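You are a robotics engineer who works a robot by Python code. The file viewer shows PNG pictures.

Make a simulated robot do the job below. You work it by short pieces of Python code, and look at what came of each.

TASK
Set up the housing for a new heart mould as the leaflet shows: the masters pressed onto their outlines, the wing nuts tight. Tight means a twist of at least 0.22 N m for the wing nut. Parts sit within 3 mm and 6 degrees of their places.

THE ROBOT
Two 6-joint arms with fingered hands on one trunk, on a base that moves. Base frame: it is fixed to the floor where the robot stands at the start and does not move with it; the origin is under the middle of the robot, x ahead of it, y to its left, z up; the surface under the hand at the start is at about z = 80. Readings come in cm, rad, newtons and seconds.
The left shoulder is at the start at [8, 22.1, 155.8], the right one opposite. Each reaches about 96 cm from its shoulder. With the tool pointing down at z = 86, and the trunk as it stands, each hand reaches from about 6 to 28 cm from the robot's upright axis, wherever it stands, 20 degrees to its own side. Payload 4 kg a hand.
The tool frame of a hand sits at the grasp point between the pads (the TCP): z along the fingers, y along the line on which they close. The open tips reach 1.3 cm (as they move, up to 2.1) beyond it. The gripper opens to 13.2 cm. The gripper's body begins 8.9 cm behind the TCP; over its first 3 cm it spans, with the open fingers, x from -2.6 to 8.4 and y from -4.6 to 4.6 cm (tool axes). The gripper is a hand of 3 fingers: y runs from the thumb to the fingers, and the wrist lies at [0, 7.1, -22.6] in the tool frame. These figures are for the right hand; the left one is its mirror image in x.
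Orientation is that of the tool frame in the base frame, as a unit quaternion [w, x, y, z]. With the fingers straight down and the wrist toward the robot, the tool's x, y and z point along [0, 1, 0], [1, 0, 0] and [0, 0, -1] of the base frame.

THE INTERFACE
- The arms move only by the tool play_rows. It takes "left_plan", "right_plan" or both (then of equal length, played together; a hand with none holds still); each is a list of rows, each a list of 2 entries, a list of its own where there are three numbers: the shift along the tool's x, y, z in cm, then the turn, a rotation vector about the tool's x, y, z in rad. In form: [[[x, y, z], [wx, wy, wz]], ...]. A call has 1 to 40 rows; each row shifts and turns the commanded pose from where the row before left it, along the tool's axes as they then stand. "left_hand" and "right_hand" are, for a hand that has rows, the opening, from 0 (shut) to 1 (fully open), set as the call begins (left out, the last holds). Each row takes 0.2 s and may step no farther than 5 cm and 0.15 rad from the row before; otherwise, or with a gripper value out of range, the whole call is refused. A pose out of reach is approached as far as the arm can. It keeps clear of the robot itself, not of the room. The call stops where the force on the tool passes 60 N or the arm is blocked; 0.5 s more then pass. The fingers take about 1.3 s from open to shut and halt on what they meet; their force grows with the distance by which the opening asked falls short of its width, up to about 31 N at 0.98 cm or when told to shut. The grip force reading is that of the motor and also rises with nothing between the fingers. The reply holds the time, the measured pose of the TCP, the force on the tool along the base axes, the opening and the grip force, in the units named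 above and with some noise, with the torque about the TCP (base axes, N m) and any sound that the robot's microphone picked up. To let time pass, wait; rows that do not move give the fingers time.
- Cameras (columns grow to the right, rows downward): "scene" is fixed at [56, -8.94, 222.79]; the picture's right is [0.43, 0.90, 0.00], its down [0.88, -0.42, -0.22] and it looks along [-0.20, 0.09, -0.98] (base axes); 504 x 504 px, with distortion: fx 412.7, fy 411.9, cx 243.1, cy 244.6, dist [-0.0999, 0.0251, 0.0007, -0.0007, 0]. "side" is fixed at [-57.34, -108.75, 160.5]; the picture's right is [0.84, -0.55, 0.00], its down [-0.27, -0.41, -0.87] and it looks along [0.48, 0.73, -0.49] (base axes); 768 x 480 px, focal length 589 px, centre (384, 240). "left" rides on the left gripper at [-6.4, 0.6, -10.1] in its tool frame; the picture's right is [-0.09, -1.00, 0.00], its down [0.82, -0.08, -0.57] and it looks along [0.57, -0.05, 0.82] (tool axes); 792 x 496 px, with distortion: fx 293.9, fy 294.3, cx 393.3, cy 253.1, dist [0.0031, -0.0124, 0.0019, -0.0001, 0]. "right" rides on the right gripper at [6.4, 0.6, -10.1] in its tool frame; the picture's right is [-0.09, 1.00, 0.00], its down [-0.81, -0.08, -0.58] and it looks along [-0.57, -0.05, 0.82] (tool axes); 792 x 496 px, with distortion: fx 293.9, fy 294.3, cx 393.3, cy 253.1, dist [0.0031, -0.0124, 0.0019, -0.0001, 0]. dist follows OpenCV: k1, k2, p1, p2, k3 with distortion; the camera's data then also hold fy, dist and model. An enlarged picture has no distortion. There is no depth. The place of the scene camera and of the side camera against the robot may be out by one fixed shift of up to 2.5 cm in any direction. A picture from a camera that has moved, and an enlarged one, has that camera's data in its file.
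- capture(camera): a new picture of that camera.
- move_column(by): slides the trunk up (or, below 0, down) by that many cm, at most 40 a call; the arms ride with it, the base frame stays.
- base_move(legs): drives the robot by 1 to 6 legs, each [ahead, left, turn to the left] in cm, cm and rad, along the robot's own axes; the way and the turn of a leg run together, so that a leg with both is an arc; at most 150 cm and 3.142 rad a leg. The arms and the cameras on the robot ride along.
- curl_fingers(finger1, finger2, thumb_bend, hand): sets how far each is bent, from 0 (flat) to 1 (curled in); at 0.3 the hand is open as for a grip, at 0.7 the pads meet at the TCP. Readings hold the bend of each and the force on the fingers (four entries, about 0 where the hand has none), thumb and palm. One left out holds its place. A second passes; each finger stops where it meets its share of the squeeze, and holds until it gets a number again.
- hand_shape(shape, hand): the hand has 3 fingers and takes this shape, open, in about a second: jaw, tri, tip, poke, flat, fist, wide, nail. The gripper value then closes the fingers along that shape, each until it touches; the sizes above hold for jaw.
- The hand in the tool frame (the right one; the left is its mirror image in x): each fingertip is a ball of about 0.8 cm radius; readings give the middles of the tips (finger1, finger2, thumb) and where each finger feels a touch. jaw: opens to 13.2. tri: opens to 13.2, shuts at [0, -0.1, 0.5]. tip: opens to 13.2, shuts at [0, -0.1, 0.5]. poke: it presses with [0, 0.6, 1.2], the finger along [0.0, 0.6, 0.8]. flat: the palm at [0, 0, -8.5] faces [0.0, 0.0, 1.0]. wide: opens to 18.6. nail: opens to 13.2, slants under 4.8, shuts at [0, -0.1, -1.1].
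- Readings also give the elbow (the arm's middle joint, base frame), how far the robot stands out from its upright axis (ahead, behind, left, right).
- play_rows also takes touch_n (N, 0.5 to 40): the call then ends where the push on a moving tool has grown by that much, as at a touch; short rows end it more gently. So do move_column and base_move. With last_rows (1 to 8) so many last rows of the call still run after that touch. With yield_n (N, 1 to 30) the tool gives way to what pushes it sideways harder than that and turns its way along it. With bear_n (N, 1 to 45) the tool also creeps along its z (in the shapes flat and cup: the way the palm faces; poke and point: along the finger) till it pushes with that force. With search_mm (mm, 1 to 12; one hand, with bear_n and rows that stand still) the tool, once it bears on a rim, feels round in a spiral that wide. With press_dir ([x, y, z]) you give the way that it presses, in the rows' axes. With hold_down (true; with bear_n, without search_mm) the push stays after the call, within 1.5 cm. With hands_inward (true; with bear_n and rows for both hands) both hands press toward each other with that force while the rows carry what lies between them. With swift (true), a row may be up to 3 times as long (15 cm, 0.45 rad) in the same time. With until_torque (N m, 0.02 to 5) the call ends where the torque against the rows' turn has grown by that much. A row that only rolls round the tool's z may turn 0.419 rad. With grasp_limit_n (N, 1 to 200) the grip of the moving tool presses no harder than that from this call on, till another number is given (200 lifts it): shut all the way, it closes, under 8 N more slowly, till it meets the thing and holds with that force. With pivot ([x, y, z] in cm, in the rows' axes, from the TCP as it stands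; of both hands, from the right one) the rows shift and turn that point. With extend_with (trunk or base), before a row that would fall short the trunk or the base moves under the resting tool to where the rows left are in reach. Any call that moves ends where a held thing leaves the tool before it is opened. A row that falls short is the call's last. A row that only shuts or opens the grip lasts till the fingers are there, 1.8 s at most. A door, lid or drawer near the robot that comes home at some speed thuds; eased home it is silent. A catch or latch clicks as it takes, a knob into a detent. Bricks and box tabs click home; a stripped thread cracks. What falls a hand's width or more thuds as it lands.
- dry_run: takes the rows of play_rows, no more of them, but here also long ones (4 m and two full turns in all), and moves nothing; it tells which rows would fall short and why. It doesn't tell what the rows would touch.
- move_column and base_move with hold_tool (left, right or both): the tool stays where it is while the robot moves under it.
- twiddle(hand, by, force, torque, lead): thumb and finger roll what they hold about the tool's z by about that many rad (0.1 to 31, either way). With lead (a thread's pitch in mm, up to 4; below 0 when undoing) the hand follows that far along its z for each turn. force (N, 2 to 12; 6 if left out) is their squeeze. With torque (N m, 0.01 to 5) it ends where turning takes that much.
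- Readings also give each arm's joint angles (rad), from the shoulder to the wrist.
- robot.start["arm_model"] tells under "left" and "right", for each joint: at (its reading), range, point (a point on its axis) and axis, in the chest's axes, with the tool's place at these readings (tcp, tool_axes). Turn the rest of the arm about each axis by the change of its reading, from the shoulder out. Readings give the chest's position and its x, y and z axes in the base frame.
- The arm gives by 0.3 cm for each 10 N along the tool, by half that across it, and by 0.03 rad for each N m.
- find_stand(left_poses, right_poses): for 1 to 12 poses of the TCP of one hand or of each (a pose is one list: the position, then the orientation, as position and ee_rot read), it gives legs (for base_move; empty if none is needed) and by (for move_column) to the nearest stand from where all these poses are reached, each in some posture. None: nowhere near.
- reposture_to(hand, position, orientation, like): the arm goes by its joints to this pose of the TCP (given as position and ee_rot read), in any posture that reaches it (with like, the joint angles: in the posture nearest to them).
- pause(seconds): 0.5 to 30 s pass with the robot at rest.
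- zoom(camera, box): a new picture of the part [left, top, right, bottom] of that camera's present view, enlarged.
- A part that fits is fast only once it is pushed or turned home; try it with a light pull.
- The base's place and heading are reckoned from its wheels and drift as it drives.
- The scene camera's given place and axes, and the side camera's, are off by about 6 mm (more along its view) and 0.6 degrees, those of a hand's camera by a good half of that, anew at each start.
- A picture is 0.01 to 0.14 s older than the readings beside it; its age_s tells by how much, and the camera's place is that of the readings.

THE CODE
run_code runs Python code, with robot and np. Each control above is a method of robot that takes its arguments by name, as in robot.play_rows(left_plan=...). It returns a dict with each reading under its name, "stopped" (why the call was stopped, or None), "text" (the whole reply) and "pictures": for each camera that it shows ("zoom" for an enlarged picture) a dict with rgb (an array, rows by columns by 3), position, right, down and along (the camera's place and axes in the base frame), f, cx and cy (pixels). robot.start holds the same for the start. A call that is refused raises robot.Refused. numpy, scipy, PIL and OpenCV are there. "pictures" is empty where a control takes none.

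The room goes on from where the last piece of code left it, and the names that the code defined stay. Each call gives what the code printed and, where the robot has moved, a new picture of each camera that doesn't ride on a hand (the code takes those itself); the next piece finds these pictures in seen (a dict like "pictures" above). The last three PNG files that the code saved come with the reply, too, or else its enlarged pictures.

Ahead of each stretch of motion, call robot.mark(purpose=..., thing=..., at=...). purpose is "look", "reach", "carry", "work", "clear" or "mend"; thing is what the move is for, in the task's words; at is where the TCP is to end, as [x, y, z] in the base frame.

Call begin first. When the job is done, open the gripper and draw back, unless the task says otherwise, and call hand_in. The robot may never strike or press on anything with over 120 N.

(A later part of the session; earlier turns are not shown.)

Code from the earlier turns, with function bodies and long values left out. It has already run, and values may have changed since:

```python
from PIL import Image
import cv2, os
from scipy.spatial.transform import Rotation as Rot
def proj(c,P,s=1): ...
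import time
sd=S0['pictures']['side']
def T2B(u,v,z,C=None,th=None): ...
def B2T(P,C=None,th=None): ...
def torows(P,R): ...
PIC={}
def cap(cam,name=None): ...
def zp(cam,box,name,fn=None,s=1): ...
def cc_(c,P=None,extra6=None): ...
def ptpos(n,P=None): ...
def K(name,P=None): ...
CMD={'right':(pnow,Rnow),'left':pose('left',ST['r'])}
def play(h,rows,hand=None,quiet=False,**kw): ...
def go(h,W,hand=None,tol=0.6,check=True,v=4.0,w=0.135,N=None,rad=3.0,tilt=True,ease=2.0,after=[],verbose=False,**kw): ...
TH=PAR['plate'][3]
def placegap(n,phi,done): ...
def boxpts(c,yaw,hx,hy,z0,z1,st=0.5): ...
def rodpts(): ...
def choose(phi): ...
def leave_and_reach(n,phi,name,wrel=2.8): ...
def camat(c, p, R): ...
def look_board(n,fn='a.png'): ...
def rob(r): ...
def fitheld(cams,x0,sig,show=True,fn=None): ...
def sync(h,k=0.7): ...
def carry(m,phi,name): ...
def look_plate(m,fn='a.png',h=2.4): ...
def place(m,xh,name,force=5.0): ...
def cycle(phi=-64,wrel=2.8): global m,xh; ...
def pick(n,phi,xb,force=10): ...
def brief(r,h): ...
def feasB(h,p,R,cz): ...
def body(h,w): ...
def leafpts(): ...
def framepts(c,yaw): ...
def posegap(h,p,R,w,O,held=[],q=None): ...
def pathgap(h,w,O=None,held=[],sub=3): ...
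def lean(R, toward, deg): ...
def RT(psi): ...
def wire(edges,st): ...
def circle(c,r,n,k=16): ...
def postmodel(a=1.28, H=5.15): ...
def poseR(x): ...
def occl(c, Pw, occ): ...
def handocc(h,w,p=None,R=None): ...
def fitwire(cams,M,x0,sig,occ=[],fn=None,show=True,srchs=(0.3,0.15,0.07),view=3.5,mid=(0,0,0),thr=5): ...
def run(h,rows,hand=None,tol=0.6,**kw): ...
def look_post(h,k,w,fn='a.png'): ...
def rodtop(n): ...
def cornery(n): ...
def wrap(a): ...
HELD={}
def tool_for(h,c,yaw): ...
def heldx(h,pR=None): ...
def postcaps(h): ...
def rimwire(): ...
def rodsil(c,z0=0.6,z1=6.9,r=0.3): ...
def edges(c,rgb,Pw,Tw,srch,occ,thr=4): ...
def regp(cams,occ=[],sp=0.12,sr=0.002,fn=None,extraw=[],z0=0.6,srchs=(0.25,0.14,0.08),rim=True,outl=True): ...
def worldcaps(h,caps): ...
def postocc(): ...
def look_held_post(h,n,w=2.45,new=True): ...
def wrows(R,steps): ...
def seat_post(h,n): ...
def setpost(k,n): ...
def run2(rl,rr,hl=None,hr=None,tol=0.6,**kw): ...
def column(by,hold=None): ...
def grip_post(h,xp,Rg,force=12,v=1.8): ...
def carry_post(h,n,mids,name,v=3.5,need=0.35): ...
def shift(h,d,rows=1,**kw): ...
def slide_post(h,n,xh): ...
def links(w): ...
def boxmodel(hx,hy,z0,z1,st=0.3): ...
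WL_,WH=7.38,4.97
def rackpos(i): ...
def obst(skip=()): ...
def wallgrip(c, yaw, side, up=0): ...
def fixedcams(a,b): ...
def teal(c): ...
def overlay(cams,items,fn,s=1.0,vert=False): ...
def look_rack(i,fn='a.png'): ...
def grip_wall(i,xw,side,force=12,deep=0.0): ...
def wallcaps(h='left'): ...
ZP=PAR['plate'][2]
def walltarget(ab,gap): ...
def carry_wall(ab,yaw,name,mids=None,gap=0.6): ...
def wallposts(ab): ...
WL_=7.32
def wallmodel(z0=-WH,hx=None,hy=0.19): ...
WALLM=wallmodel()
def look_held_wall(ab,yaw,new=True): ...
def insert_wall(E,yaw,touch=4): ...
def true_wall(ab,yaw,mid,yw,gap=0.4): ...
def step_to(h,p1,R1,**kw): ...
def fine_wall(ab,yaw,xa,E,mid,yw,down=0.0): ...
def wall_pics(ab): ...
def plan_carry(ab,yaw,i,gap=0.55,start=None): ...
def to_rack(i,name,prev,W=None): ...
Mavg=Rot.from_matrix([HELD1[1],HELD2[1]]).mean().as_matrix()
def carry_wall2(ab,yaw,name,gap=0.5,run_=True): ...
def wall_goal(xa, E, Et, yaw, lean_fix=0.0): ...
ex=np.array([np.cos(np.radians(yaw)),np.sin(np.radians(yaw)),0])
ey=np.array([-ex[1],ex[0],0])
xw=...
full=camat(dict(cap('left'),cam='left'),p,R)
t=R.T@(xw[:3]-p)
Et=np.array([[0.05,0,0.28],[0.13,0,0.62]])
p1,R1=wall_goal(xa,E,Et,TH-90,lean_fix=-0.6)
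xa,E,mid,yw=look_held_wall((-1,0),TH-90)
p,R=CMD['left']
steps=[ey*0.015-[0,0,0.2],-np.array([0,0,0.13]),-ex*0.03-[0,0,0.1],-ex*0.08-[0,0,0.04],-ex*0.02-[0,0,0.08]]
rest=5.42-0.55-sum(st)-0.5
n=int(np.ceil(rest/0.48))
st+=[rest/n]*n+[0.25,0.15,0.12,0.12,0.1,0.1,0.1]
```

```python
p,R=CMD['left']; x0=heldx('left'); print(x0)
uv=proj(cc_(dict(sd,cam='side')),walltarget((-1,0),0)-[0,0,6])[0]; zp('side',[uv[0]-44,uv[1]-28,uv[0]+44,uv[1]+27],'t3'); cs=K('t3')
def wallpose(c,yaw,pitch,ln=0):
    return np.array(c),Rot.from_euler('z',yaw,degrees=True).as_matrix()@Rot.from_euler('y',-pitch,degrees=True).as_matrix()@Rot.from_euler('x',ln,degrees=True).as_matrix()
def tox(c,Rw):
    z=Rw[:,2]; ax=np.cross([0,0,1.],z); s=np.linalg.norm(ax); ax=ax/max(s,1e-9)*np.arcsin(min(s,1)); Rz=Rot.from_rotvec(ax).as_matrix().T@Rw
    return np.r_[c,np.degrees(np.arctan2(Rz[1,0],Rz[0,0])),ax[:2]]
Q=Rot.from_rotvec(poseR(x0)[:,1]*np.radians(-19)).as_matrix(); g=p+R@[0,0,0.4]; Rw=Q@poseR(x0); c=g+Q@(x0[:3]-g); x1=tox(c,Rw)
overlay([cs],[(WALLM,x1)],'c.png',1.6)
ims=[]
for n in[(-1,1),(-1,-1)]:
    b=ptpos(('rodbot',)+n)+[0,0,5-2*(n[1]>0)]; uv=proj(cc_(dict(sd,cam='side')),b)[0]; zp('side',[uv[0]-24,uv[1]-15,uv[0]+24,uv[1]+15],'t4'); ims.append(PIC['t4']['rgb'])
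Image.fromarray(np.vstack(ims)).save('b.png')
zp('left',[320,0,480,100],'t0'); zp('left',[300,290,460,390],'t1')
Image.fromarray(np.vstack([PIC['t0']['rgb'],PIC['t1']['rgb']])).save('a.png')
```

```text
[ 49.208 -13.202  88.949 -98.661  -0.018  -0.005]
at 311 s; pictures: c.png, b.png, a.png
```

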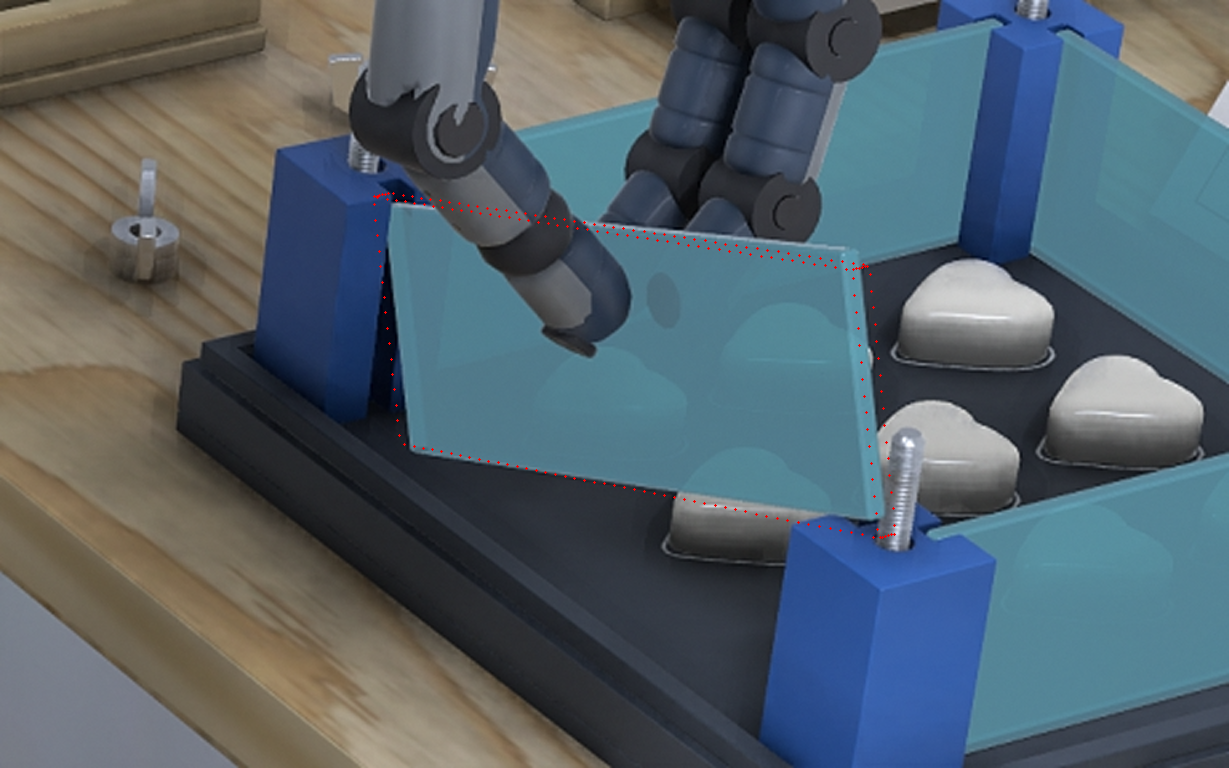

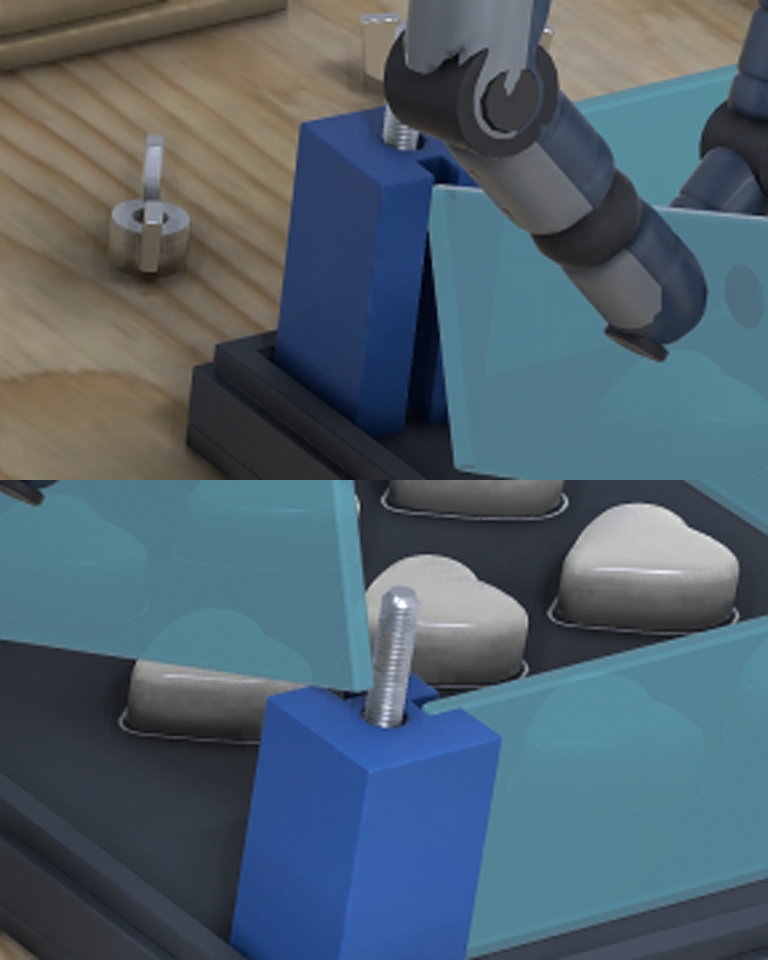

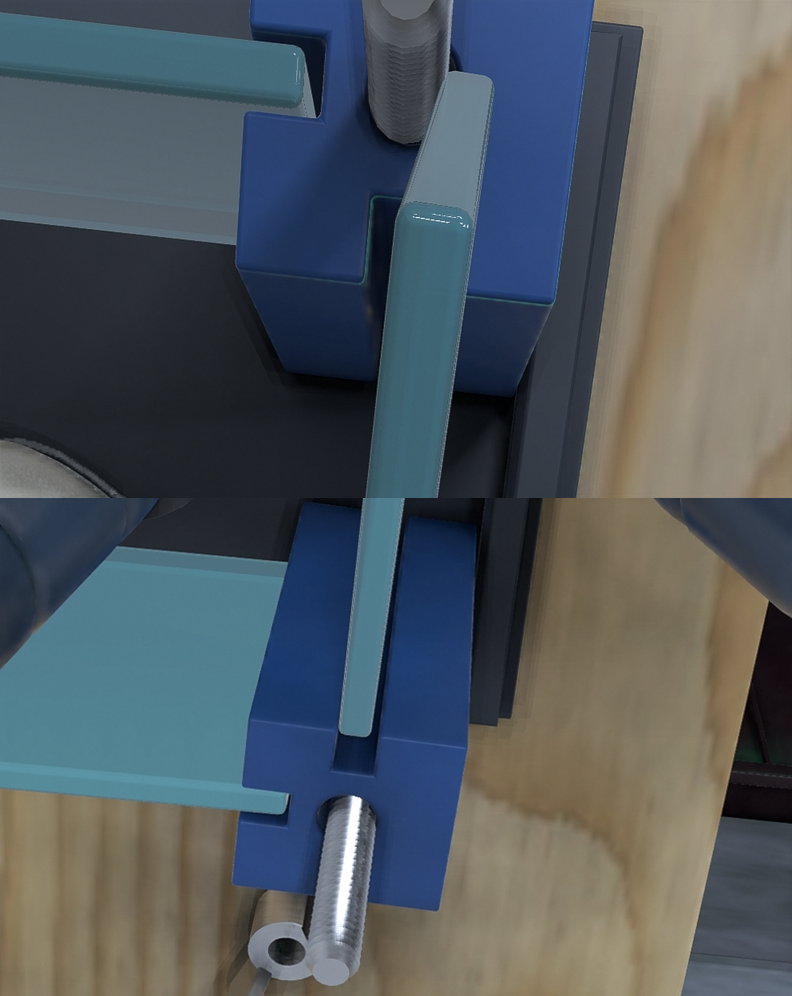

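```python
p,R=CMD['left']; zp('left',[60,0,760,438],'t2'); ca=[camat(PIC[k],p,R) for k in('t0','t1','t2')]
Q=Rot.from_rotvec(poseR(x0)[:,1]*np.radians(-21.5)).as_matrix(); Rw=Q@poseR(x0); c=g+Q@(x0[:3]-g); x1=tox(c,Rw)
occ=handocc('left',0.3)
xa=fitwire([teal(ca[0]),teal(ca[1]),teal(cs)],WALLM,x1,[.4,.4,.4,2.5,.06,.06],occ=occ,srchs=(0.5,0.35,0.25,0.12,0.07),thr=12)
overlay([cs],[(WALLM,xa)],'c.png',1.6); overlay(ca[:2],[(WALLM,xa)],'a.png')
Rw=poseR(xa); print('pitch',np.degrees(np.arcsin(Rw[2,0])),'lean',np.degrees(Rw[:,2]@ey))
for nm,q in(('LB',[-WL_,0,-WH]),('LT',[-WL_,0,0]),('RB',[WL_,0,-WH]),('RT',[WL_,0,0])): print(nm,B2T(xa[:3]+Rw@q))
HELD['left']=(R.T@(xa[:3]-p),R.T@Rw); print(HELD['left'])
for gp in(0.4,0.8):
    p1,R1=tool_for('left',walltarget((-1,0),gp),TH-90); print(p1,R1[:,2],feasB('left',p1,R1,157.95),feasB('left',p1,R1,158.7))
    print(robot.dry_run(left_plan=[[(R.T@(p1-p)).tolist(),Rot.from_matrix(R.T@R1).as_rotvec().tolist()]])['text'][:400])
```

```text
wire [  49.326  -12.752   88.914 -100.503   -0.382    0.074] n [52, 31, 148] med 0.45
pitch 22.287544131518654 lean 0.7988156903570354
LB [-8.161  5.433 81.54 ]
LT [-8.092  7.317 86.138]
RB [-8.549 -8.107 87.092]
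RT [-8.48  -6.224 91.691]
(array([ 0.287,  0.182, -0.788]), array([[-0.983, -0.034,  0.182],
       [-0.022,  0.997,  0.07 ],
       [-0.184,  0.065, -0.981]]))
[ 49.187 -13.426  91.142] [ 0.092  0.172 -0.981] rel49:0.00/j4/e1.45 rel49:0.03/j4/e1.42
every row is in reach
left fingertips at the last pose, as now bent (base frame): [[49.8, -14.6, 90.6], [50.2, -12.3, 91.1], [48.5, -13.3, 90.8]]
[ 49.187 -13.426  91.542] [ 0.092  0.172 -0.981] rel49:-0.01/j4/e1.46 rel49:0.01/j4/e1.44
every row is in reach
left fingertips at the last pose, as now bent (base frame): [[49.8, -14.6, 91.0], [50.2, -12.3, 91.5], [48.5, -13.3, 91.2]]
at 311 s; pictures: scene, side, c.png, a.png
```

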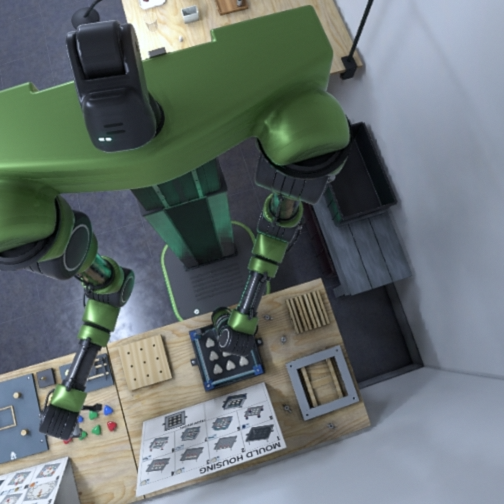

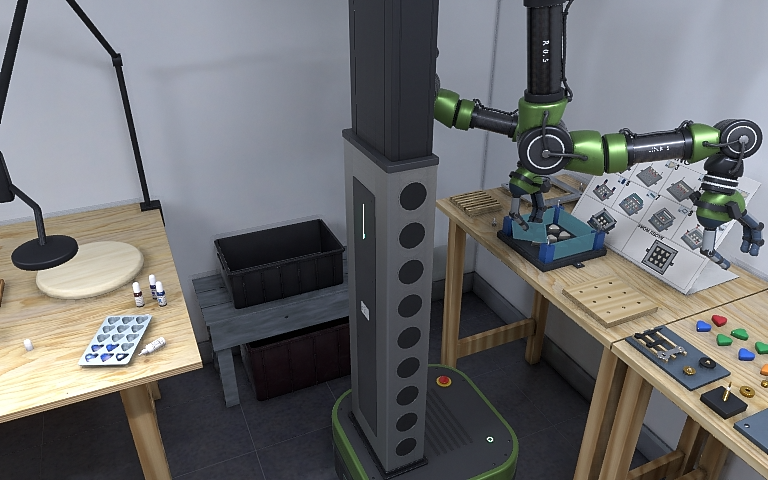

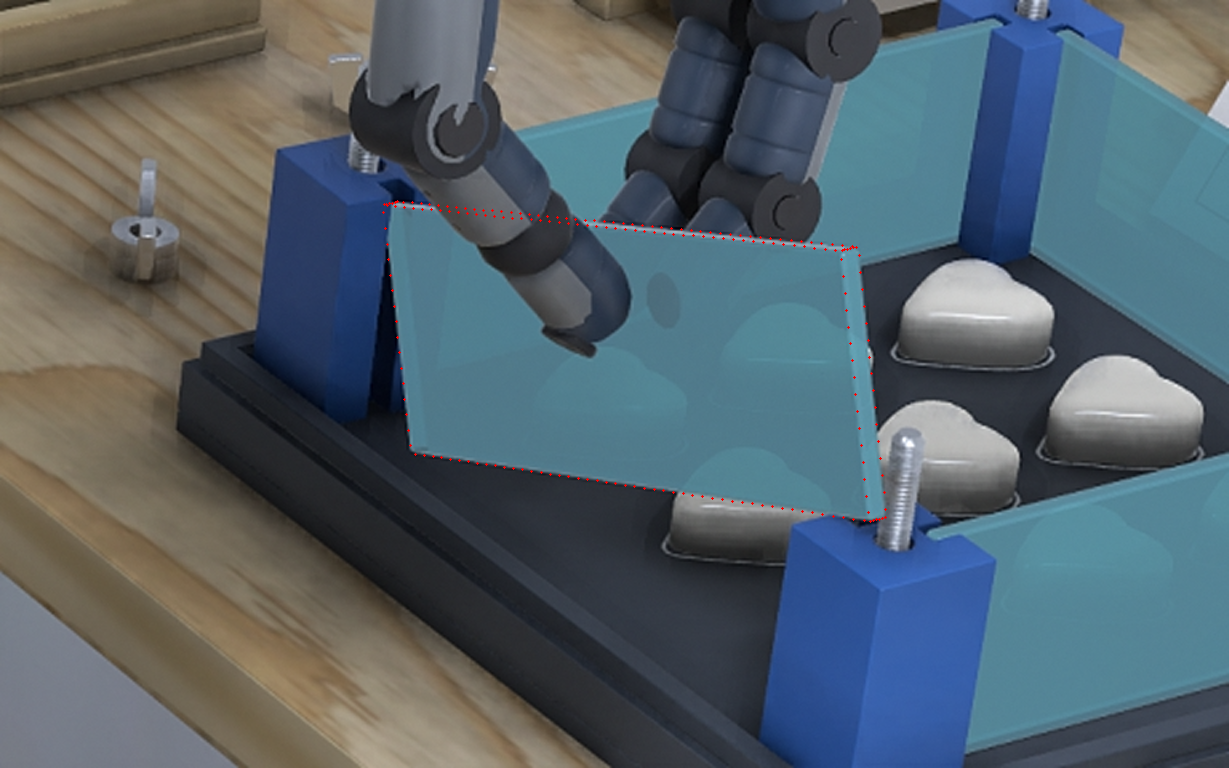

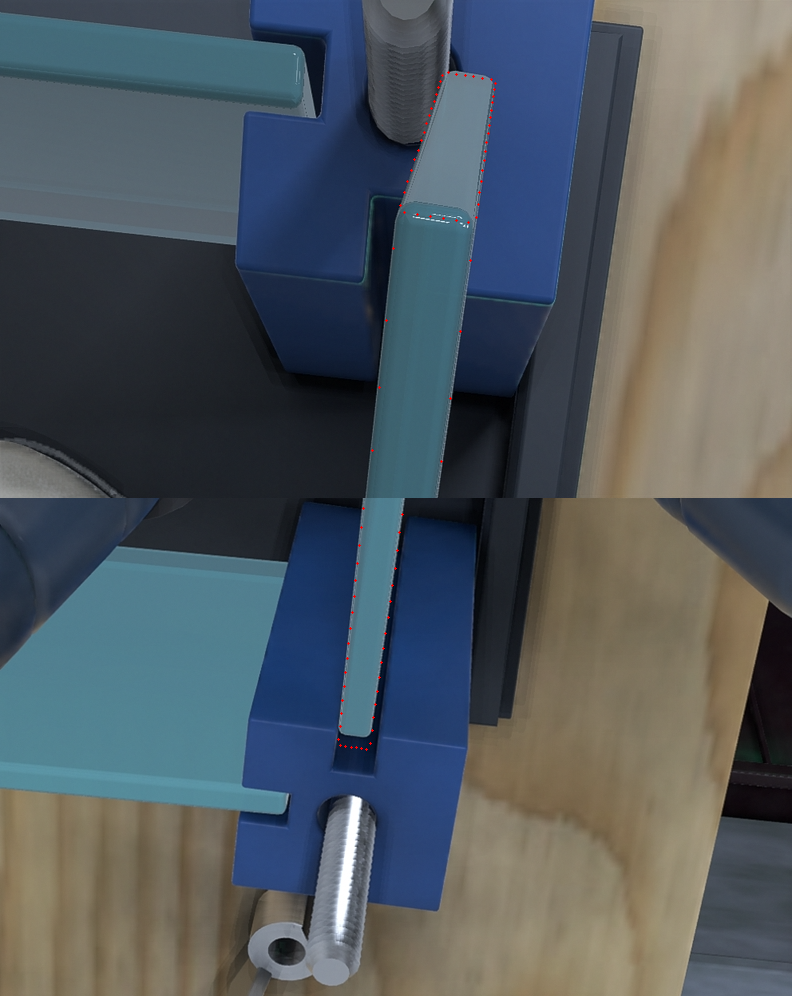

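```python
t,M=HELD['left']; p,R=CMD['left']
def wall_at(th,h,yw_,ve,ue,ln):
    Rw=Rot.from_euler('z',yw_,degrees=True).as_matrix()@Rot.from_euler('y',-th,degrees=True).as_matrix()@Rot.from_euler('x',-ln,degrees=True).as_matrix()
    d=(2*WL_*np.sin(np.radians(th))-h)/np.cos(np.radians(th))
    c=T2B(ue,ve,ZP+5)-Rw@[-WL_,0,-WH+d]; Rt=Rw@M.T; return c-Rt@t,Rt,c,Rw
yw0=np.degrees(np.arctan2(poseR(xa)[1,0],poseR(xa)[0,0])); print(yw0, np.degrees(poseR(xa)[:,1]@[0,0,1]))
ln0=-np.degrees(np.arcsin(poseR(xa)[2,1])); 
print(wall_at(22.29,0.48,yw0,7.5,-8.09,ln0)[0]-p, Rot.from_matrix(wall_at(22.29,0.48,yw0,7.5,-8.09,ln0)[1]@R.T).as_rotvec(),ln0)
keys=[(21.6,0.72,yw0,7.42,-8.11,ln0),(19.5,0.85,yw0,7.33,-8.13,ln0*.8),(16.5,0.9,yw0,7.3,-8.14,ln0*.6),(13,0.9,yw0+0.2,7.28,-8.15,ln0*.4),(9.5,0.85,yw0*.5+(TH-90)*.5,7.27,-8.16,ln0*.2),(6.5,0.75,yw0*.2+(TH-90)*.8,7.27,-8.17,0),(4.7,0.65,TH-90-0.1,7.27,-8.17,0),(4.0,0.58,TH-90-0.1,7.27,-8.17,0)]
PR=[(p,R)]+[wall_at(*k)[:2] for k in keys]
rows=torows(np.array([a for a,b in PR]),Rot.from_matrix([b for a,b in PR]))
for k in keys:
    a,b,c,Rw=wall_at(*k); print(B2T(a).round(2),'LB',B2T(c+Rw@[-WL_,0,-WH]).round(2),'RB',B2T(c+Rw@[WL_,0,-WH]).round(2),feasB('left',a,b,157.95))
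print(robot.dry_run(left_plan=rows)['text'][:200])
```

```text
-100.4680455937777 -0.1631926527504779
[-0.006 -0.01  -0.002] [-0. -0.  0.] 0.163192873401974
[-8.44  0.16 88.53] LB [-8.18  5.57 81.94] RB [-8.57 -8.03 87.33] rel38:0.18/j4/e1.52
[-8.45  0.25 88.96] LB [-8.18  5.9  82.57] RB [-8.58 -7.89 87.46] rel39:0.16/j4/e1.53
[-8.46  0.36 89.43] LB [-8.17  6.34 83.35] RB [-8.58 -7.7  87.51] rel40:0.13/j4/e1.54
[-8.44  0.39 89.92] LB [-8.17  6.73 84.22] RB [-8.53 -7.53 87.51] rel42:0.10/j4/e1.53
[-8.38  0.33 90.35] LB [-8.16  7.01 85.04] RB [-8.37 -7.43 87.46] rel44:0.07/j4/e1.52
[-8.33  0.22 90.65] LB [-8.17  7.17 85.7 ] RB [-8.25 -7.38 87.36] rel46:0.05/j4/e1.51
[-8.3   0.13 90.79] LB [-8.17  7.22 86.06] RB [-8.2  -7.37 87.26] rel47:0.04/j4/e1.49
[-8.3   0.08 90.81] LB [-8.17  7.24 86.17] RB [-8.2  -7.37 87.19] rel47:0.03/j4/e1.49
every row is in reach
left fingertips at the last pose, as now bent (base frame): [[49.8, -14.5, 90.4], [50.2, -12.1, 90.6], [48.5, -13.1, 90.5]]
at 311 s; pictures: scene, side
```

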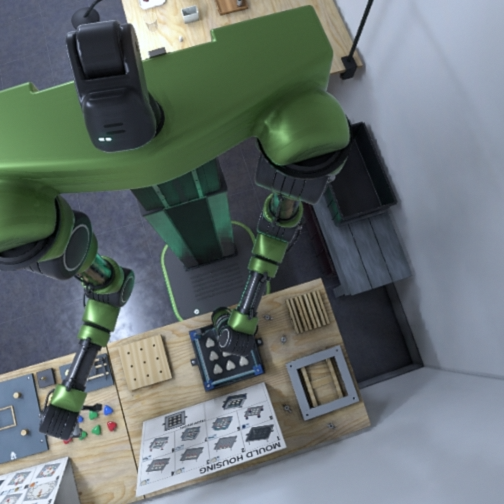

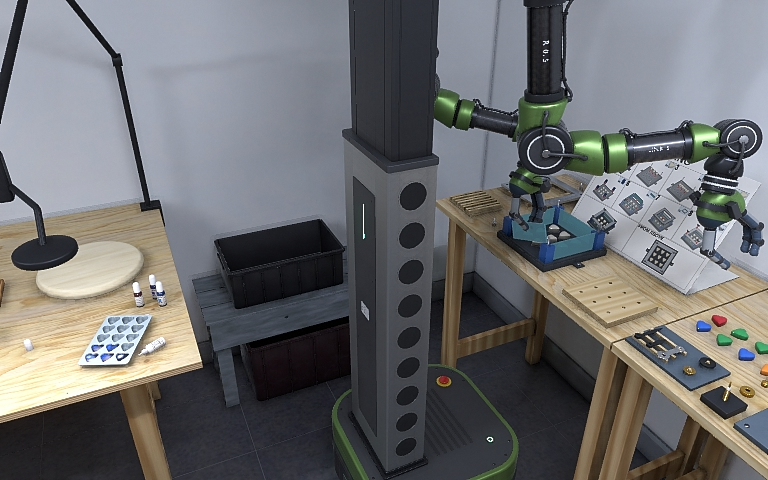

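```python
keys2=[(k[0],k[1],k[2],k[3]+0.07,k[4],k[5]) for k in keys[:7]]
PR=[(p,R)]+[wall_at(*k)[:2] for k in keys2]
rows=torows(np.array([a for a,b in PR]),Rot.from_matrix([b for a,b in PR]))
robot.mark(purpose='mend',thing='fourth wall',at=PR[-1][0].round(1).tolist())
r=play('left',rows,touch_n=5); time.sleep(0.5); sync('left')
xa,E,mid,yw=look_held_wall((-1,0),TH-90)
def slot_pics(ab,fn='b.png'):
    h='left'; p,R=CMD[h]; full=camat(dict(cap(h),cam=h),p,R); ims=[]
    for n in wallposts(ab):
        b=ptpos(('rodbot',)+n); dirn=(walltarget(ab,0)-b)*[1,1,0]; dirn/=np.linalg.norm(dirn); e=proj(full,b+[0,0,5]+dirn*1.0)[0]; y0=min(max(0,e[1]-41),412)
        ims.append(cv2.resize(zp(h,[e[0]-66,y0,e[0]+66,y0+83],'t4')['rgb'][50:450,130:660],None,fx=2,fy=2,interpolation=cv2.INTER_CUBIC))
    Image.fromarray(np.vstack(ims)).save(fn)
slot_pics((-1,0))
```

```text
t=312.8 left p=[ 49.27 -13.19  90.93] psi=-7.3 zax=[0.077 0.094] F=[0.8, 0.2, 0.0] T=[0.0, -0.02, 0.03] w=0.02 g=11.8 cz=157.94
regp [-0.07  -0.19   0.176  0.     0.001 -0.002] n [54, 32, 123] med 0.56
wire [ 49.305 -13.127  91.688 -97.81   -0.046  -0.003] n [65, 62, 117] med 0.52
  ends (along, across, height) [-0.061 -0.075 -0.224] [-0.02   0.135  0.444] lean -0.58 pitch 2.6 posts [array([-0.01, -0.07,  0.15]), array([-0.01, -0.12, -2.9 ])]
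at 313 s; pictures: scene, side, a.png, c.png, b.png
```

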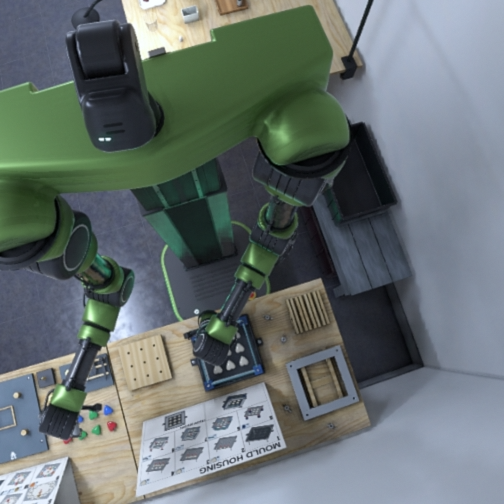

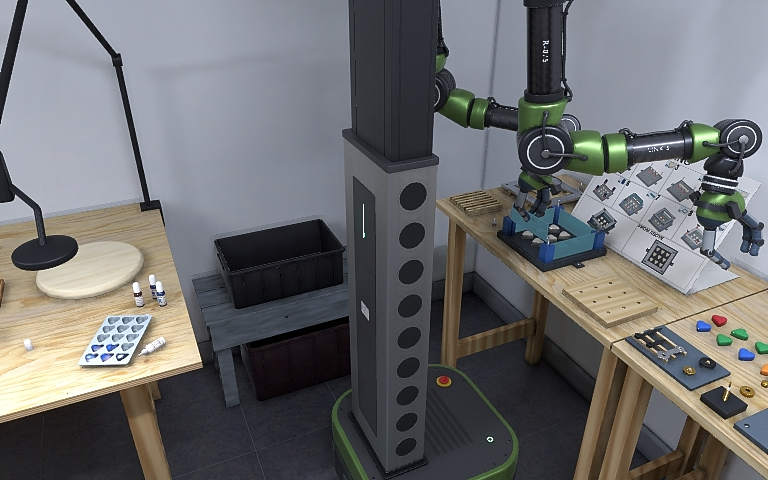

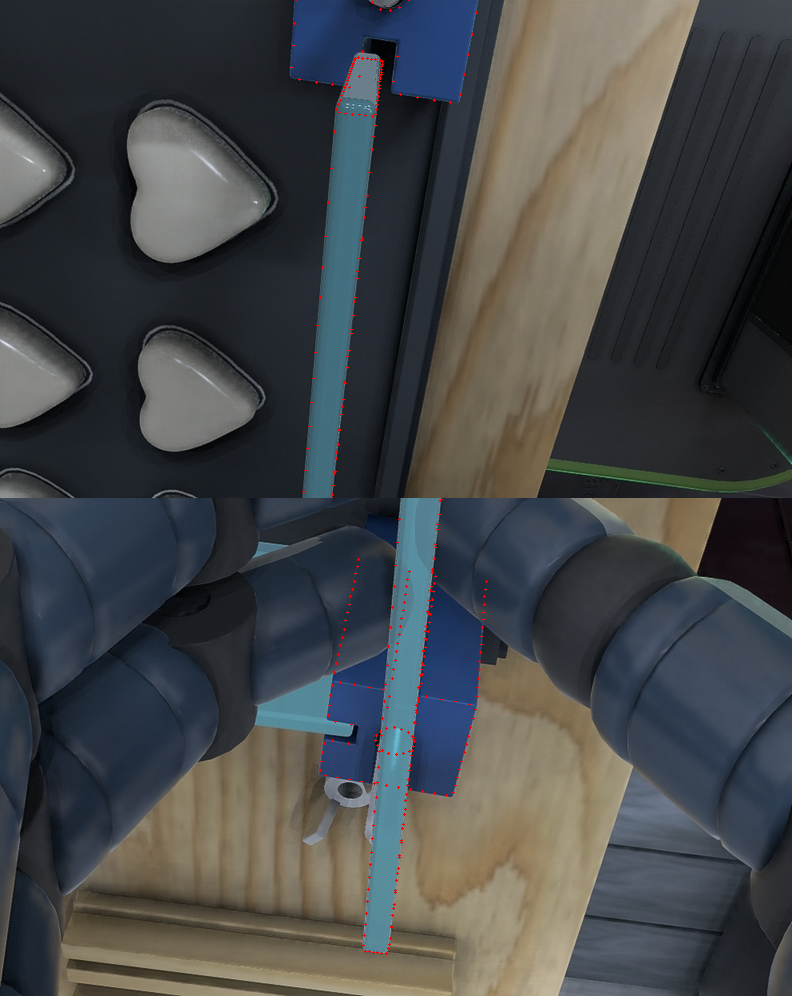

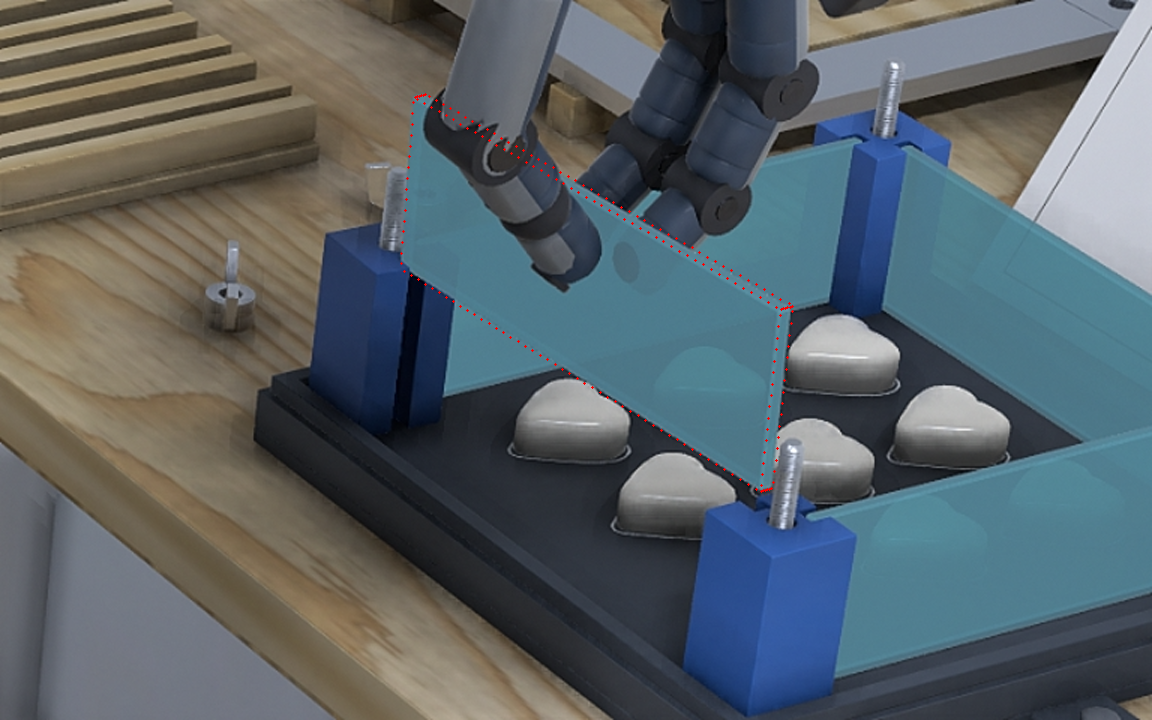

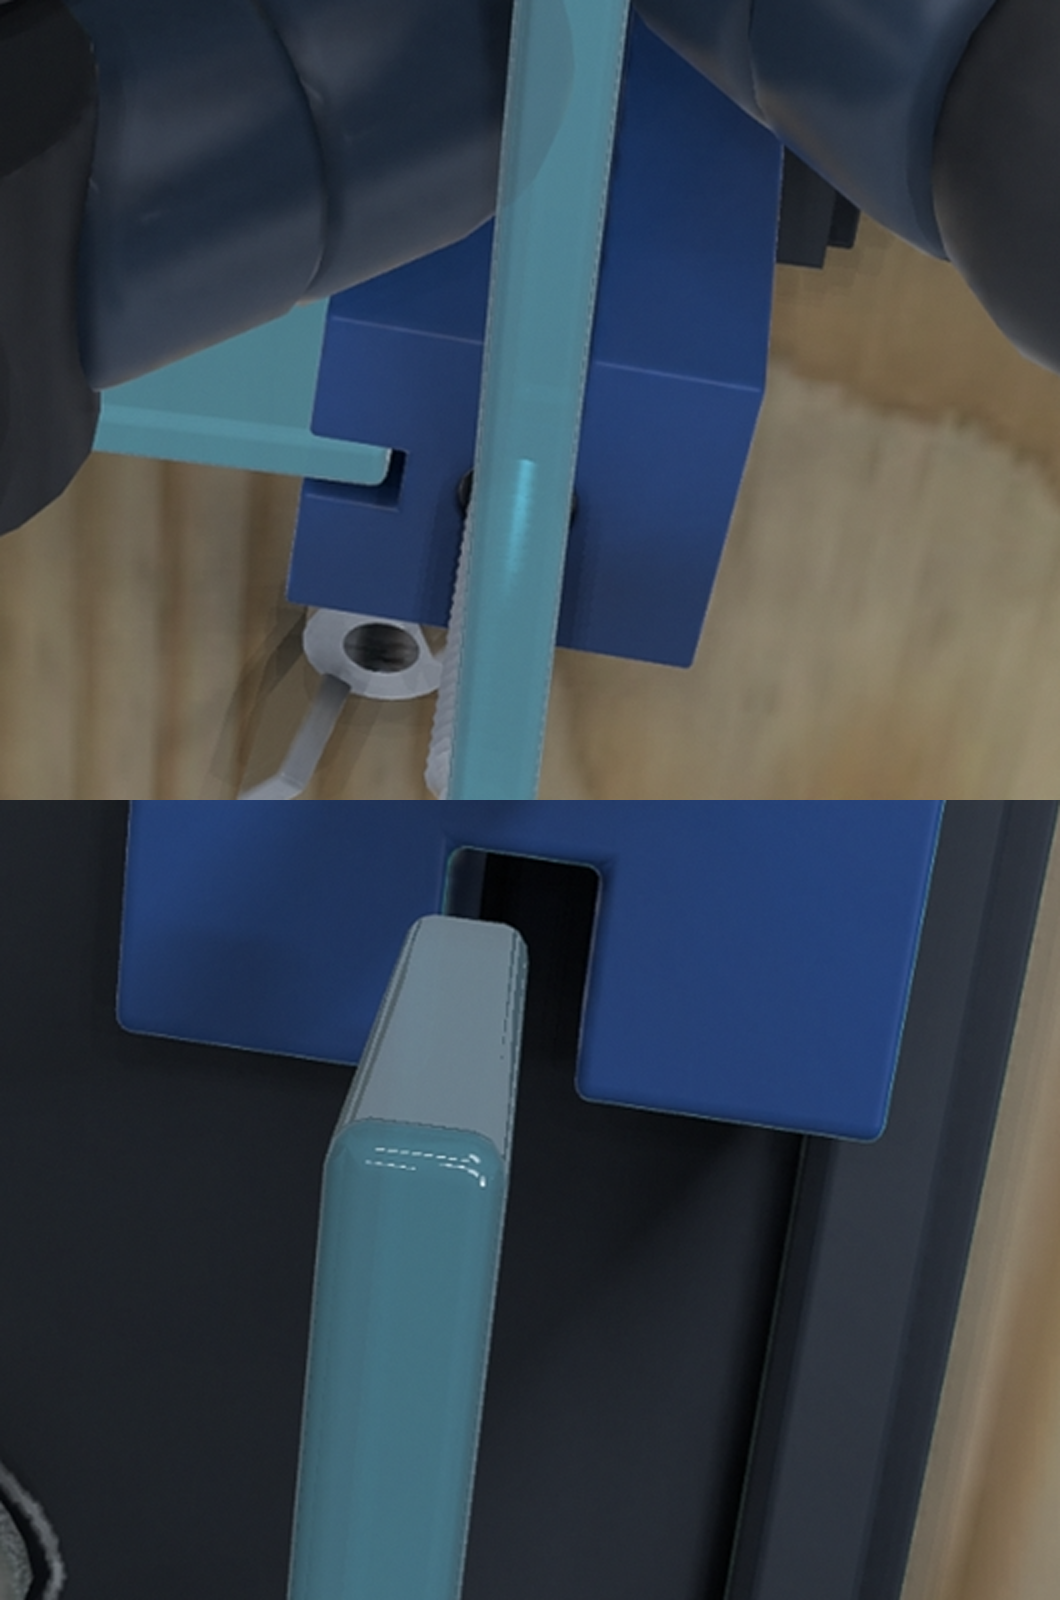

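```python
E[1,1]=0.15
Et=np.array([[-0.05,-0.02,-0.38],[-0.01,0.0,0.29]])
p1,R1=wall_goal(xa,E,Et,TH-90); print(p1-CMD['left'][0],np.degrees(Rot.from_matrix(R1@CMD['left'][1].T).as_rotvec()))
step_to('left',p1,R1); time.sleep(0.4); sync('left')
slot_pics((-1,0))
uv=proj(cc_(dict(sd,cam='side')),walltarget((-1,0),0)-[0,0,4.5])[0]; zp('side',[uv[0]-44,uv[1]-28,uv[0]+44,uv[1]+27],'t3'); Image.fromarray(PIC['t3']['rgb']).save('c.png')
```

```text
[-0.045 -0.001 -0.155] [-0.006  0.001 -0.804]
t=313.4 left p=[ 49.1  -13.14  90.85] psi=-8.3 zax=[0.077 0.094] F=[0.4, -1.0, -0.8] T=[0.0, 0.01, -0.03] w=0.02 g=12.4 cz=157.94
at 313 s; pictures: scene, side, b.png, c.png
```

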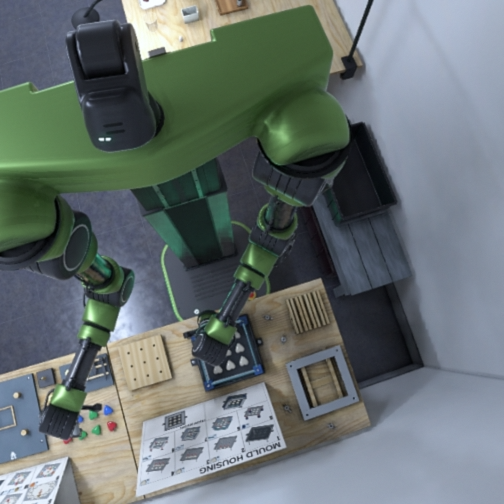

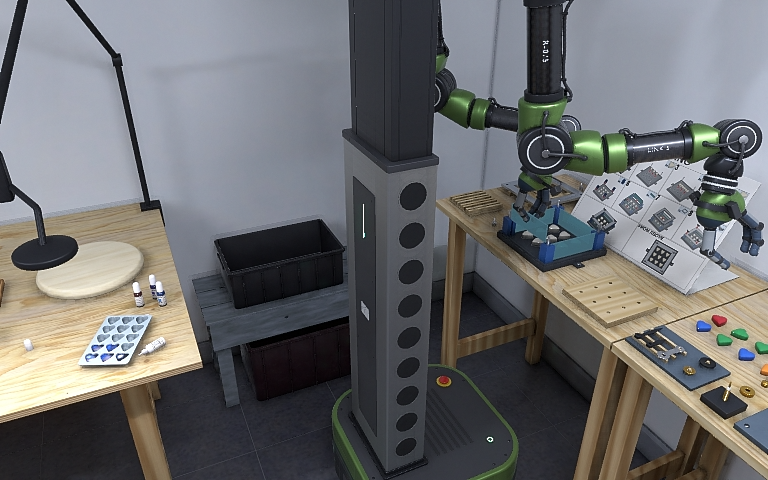

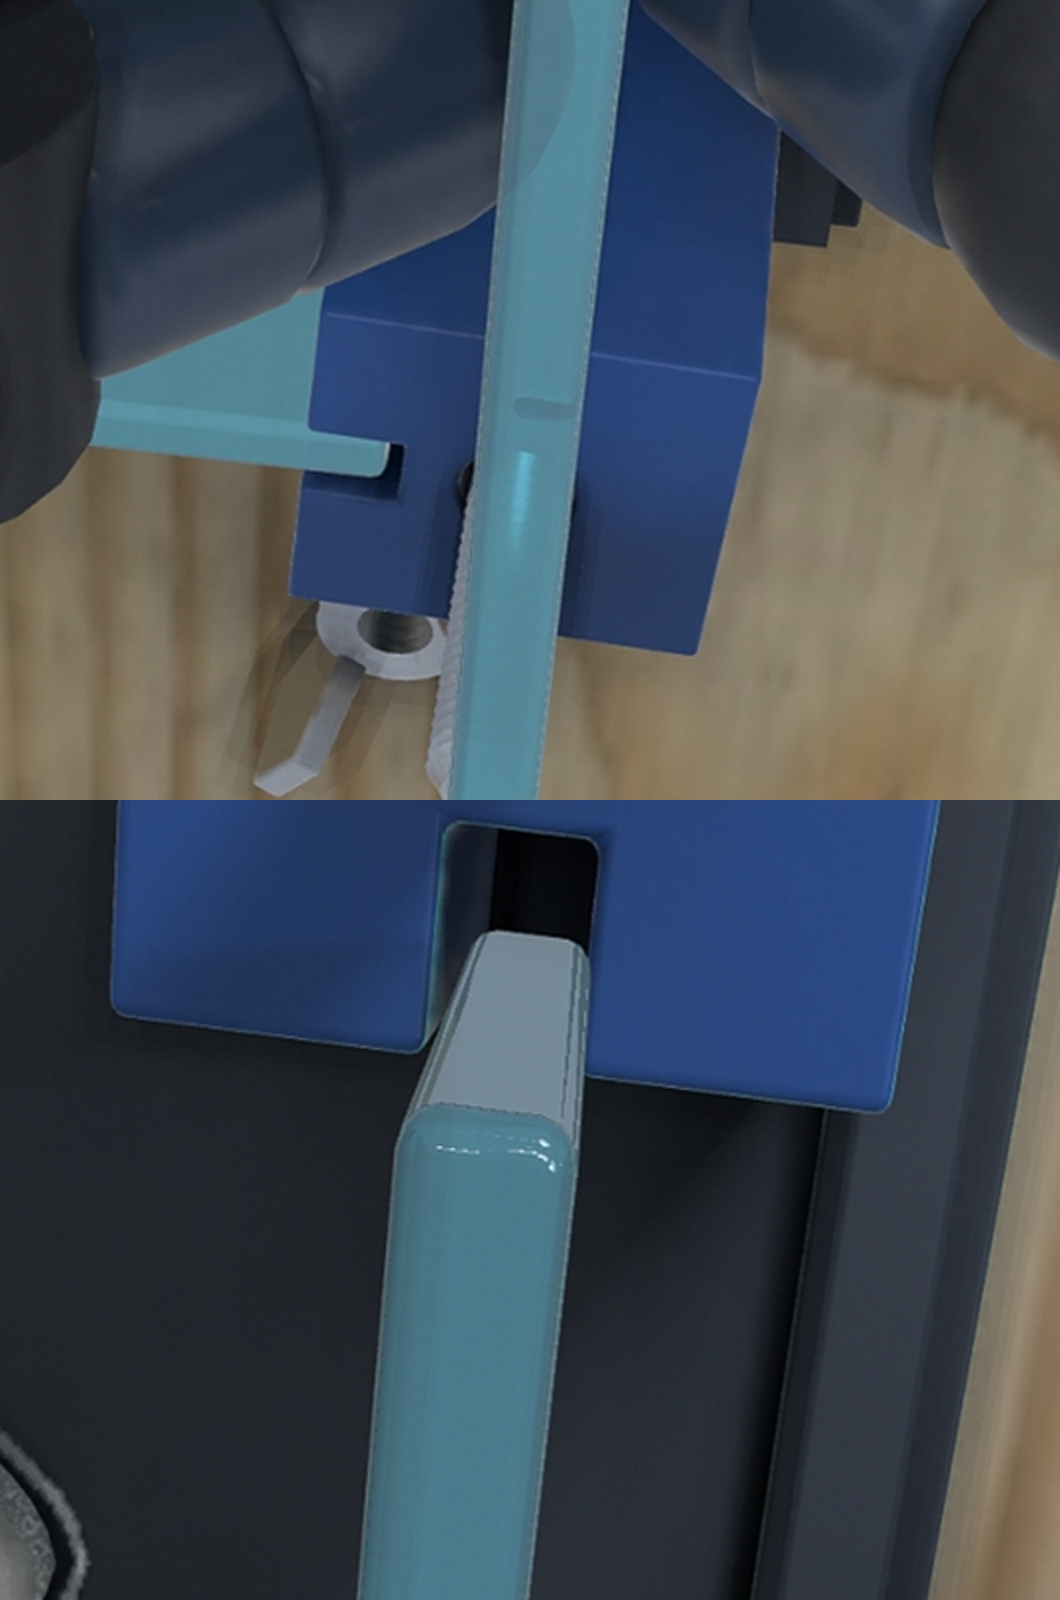

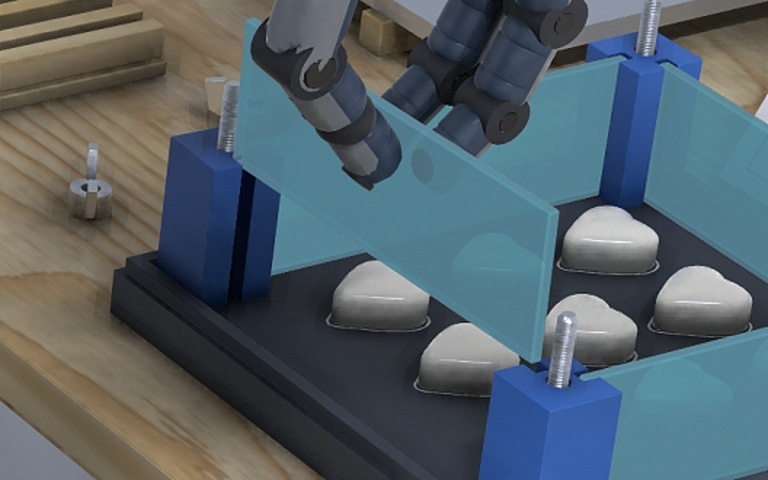

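```python
p,R=CMD['left']
steps=[ey*0.06+ex*0.09-[0,0,0.02],-np.array([0,0,0.08]),-np.array([0,0,0.15]),-np.array([0,0,0.25]),-np.array([0,0,0.3])]
r=play('left',[[(R.T@s).tolist(),[0,0,0]] for s in steps],touch_n=4)
slot_pics((-1,0))
zp('side',[uv[0]-44,uv[1]-28,uv[0]+44,uv[1]+27],'t3'); Image.fromarray(PIC['t3']['rgb']).save('c.png')
```

```text
t=314.9 left p=[ 49.21 -13.2   90.09] psi=-8.3 zax=[0.077 0.094] F=[-0.1, 0.2, -0.7] T=[-0.01, -0.02, -0.01] w=0.02 g=12.2 cz=157.94
at 315 s; pictures: scene, side, b.png, c.png
```

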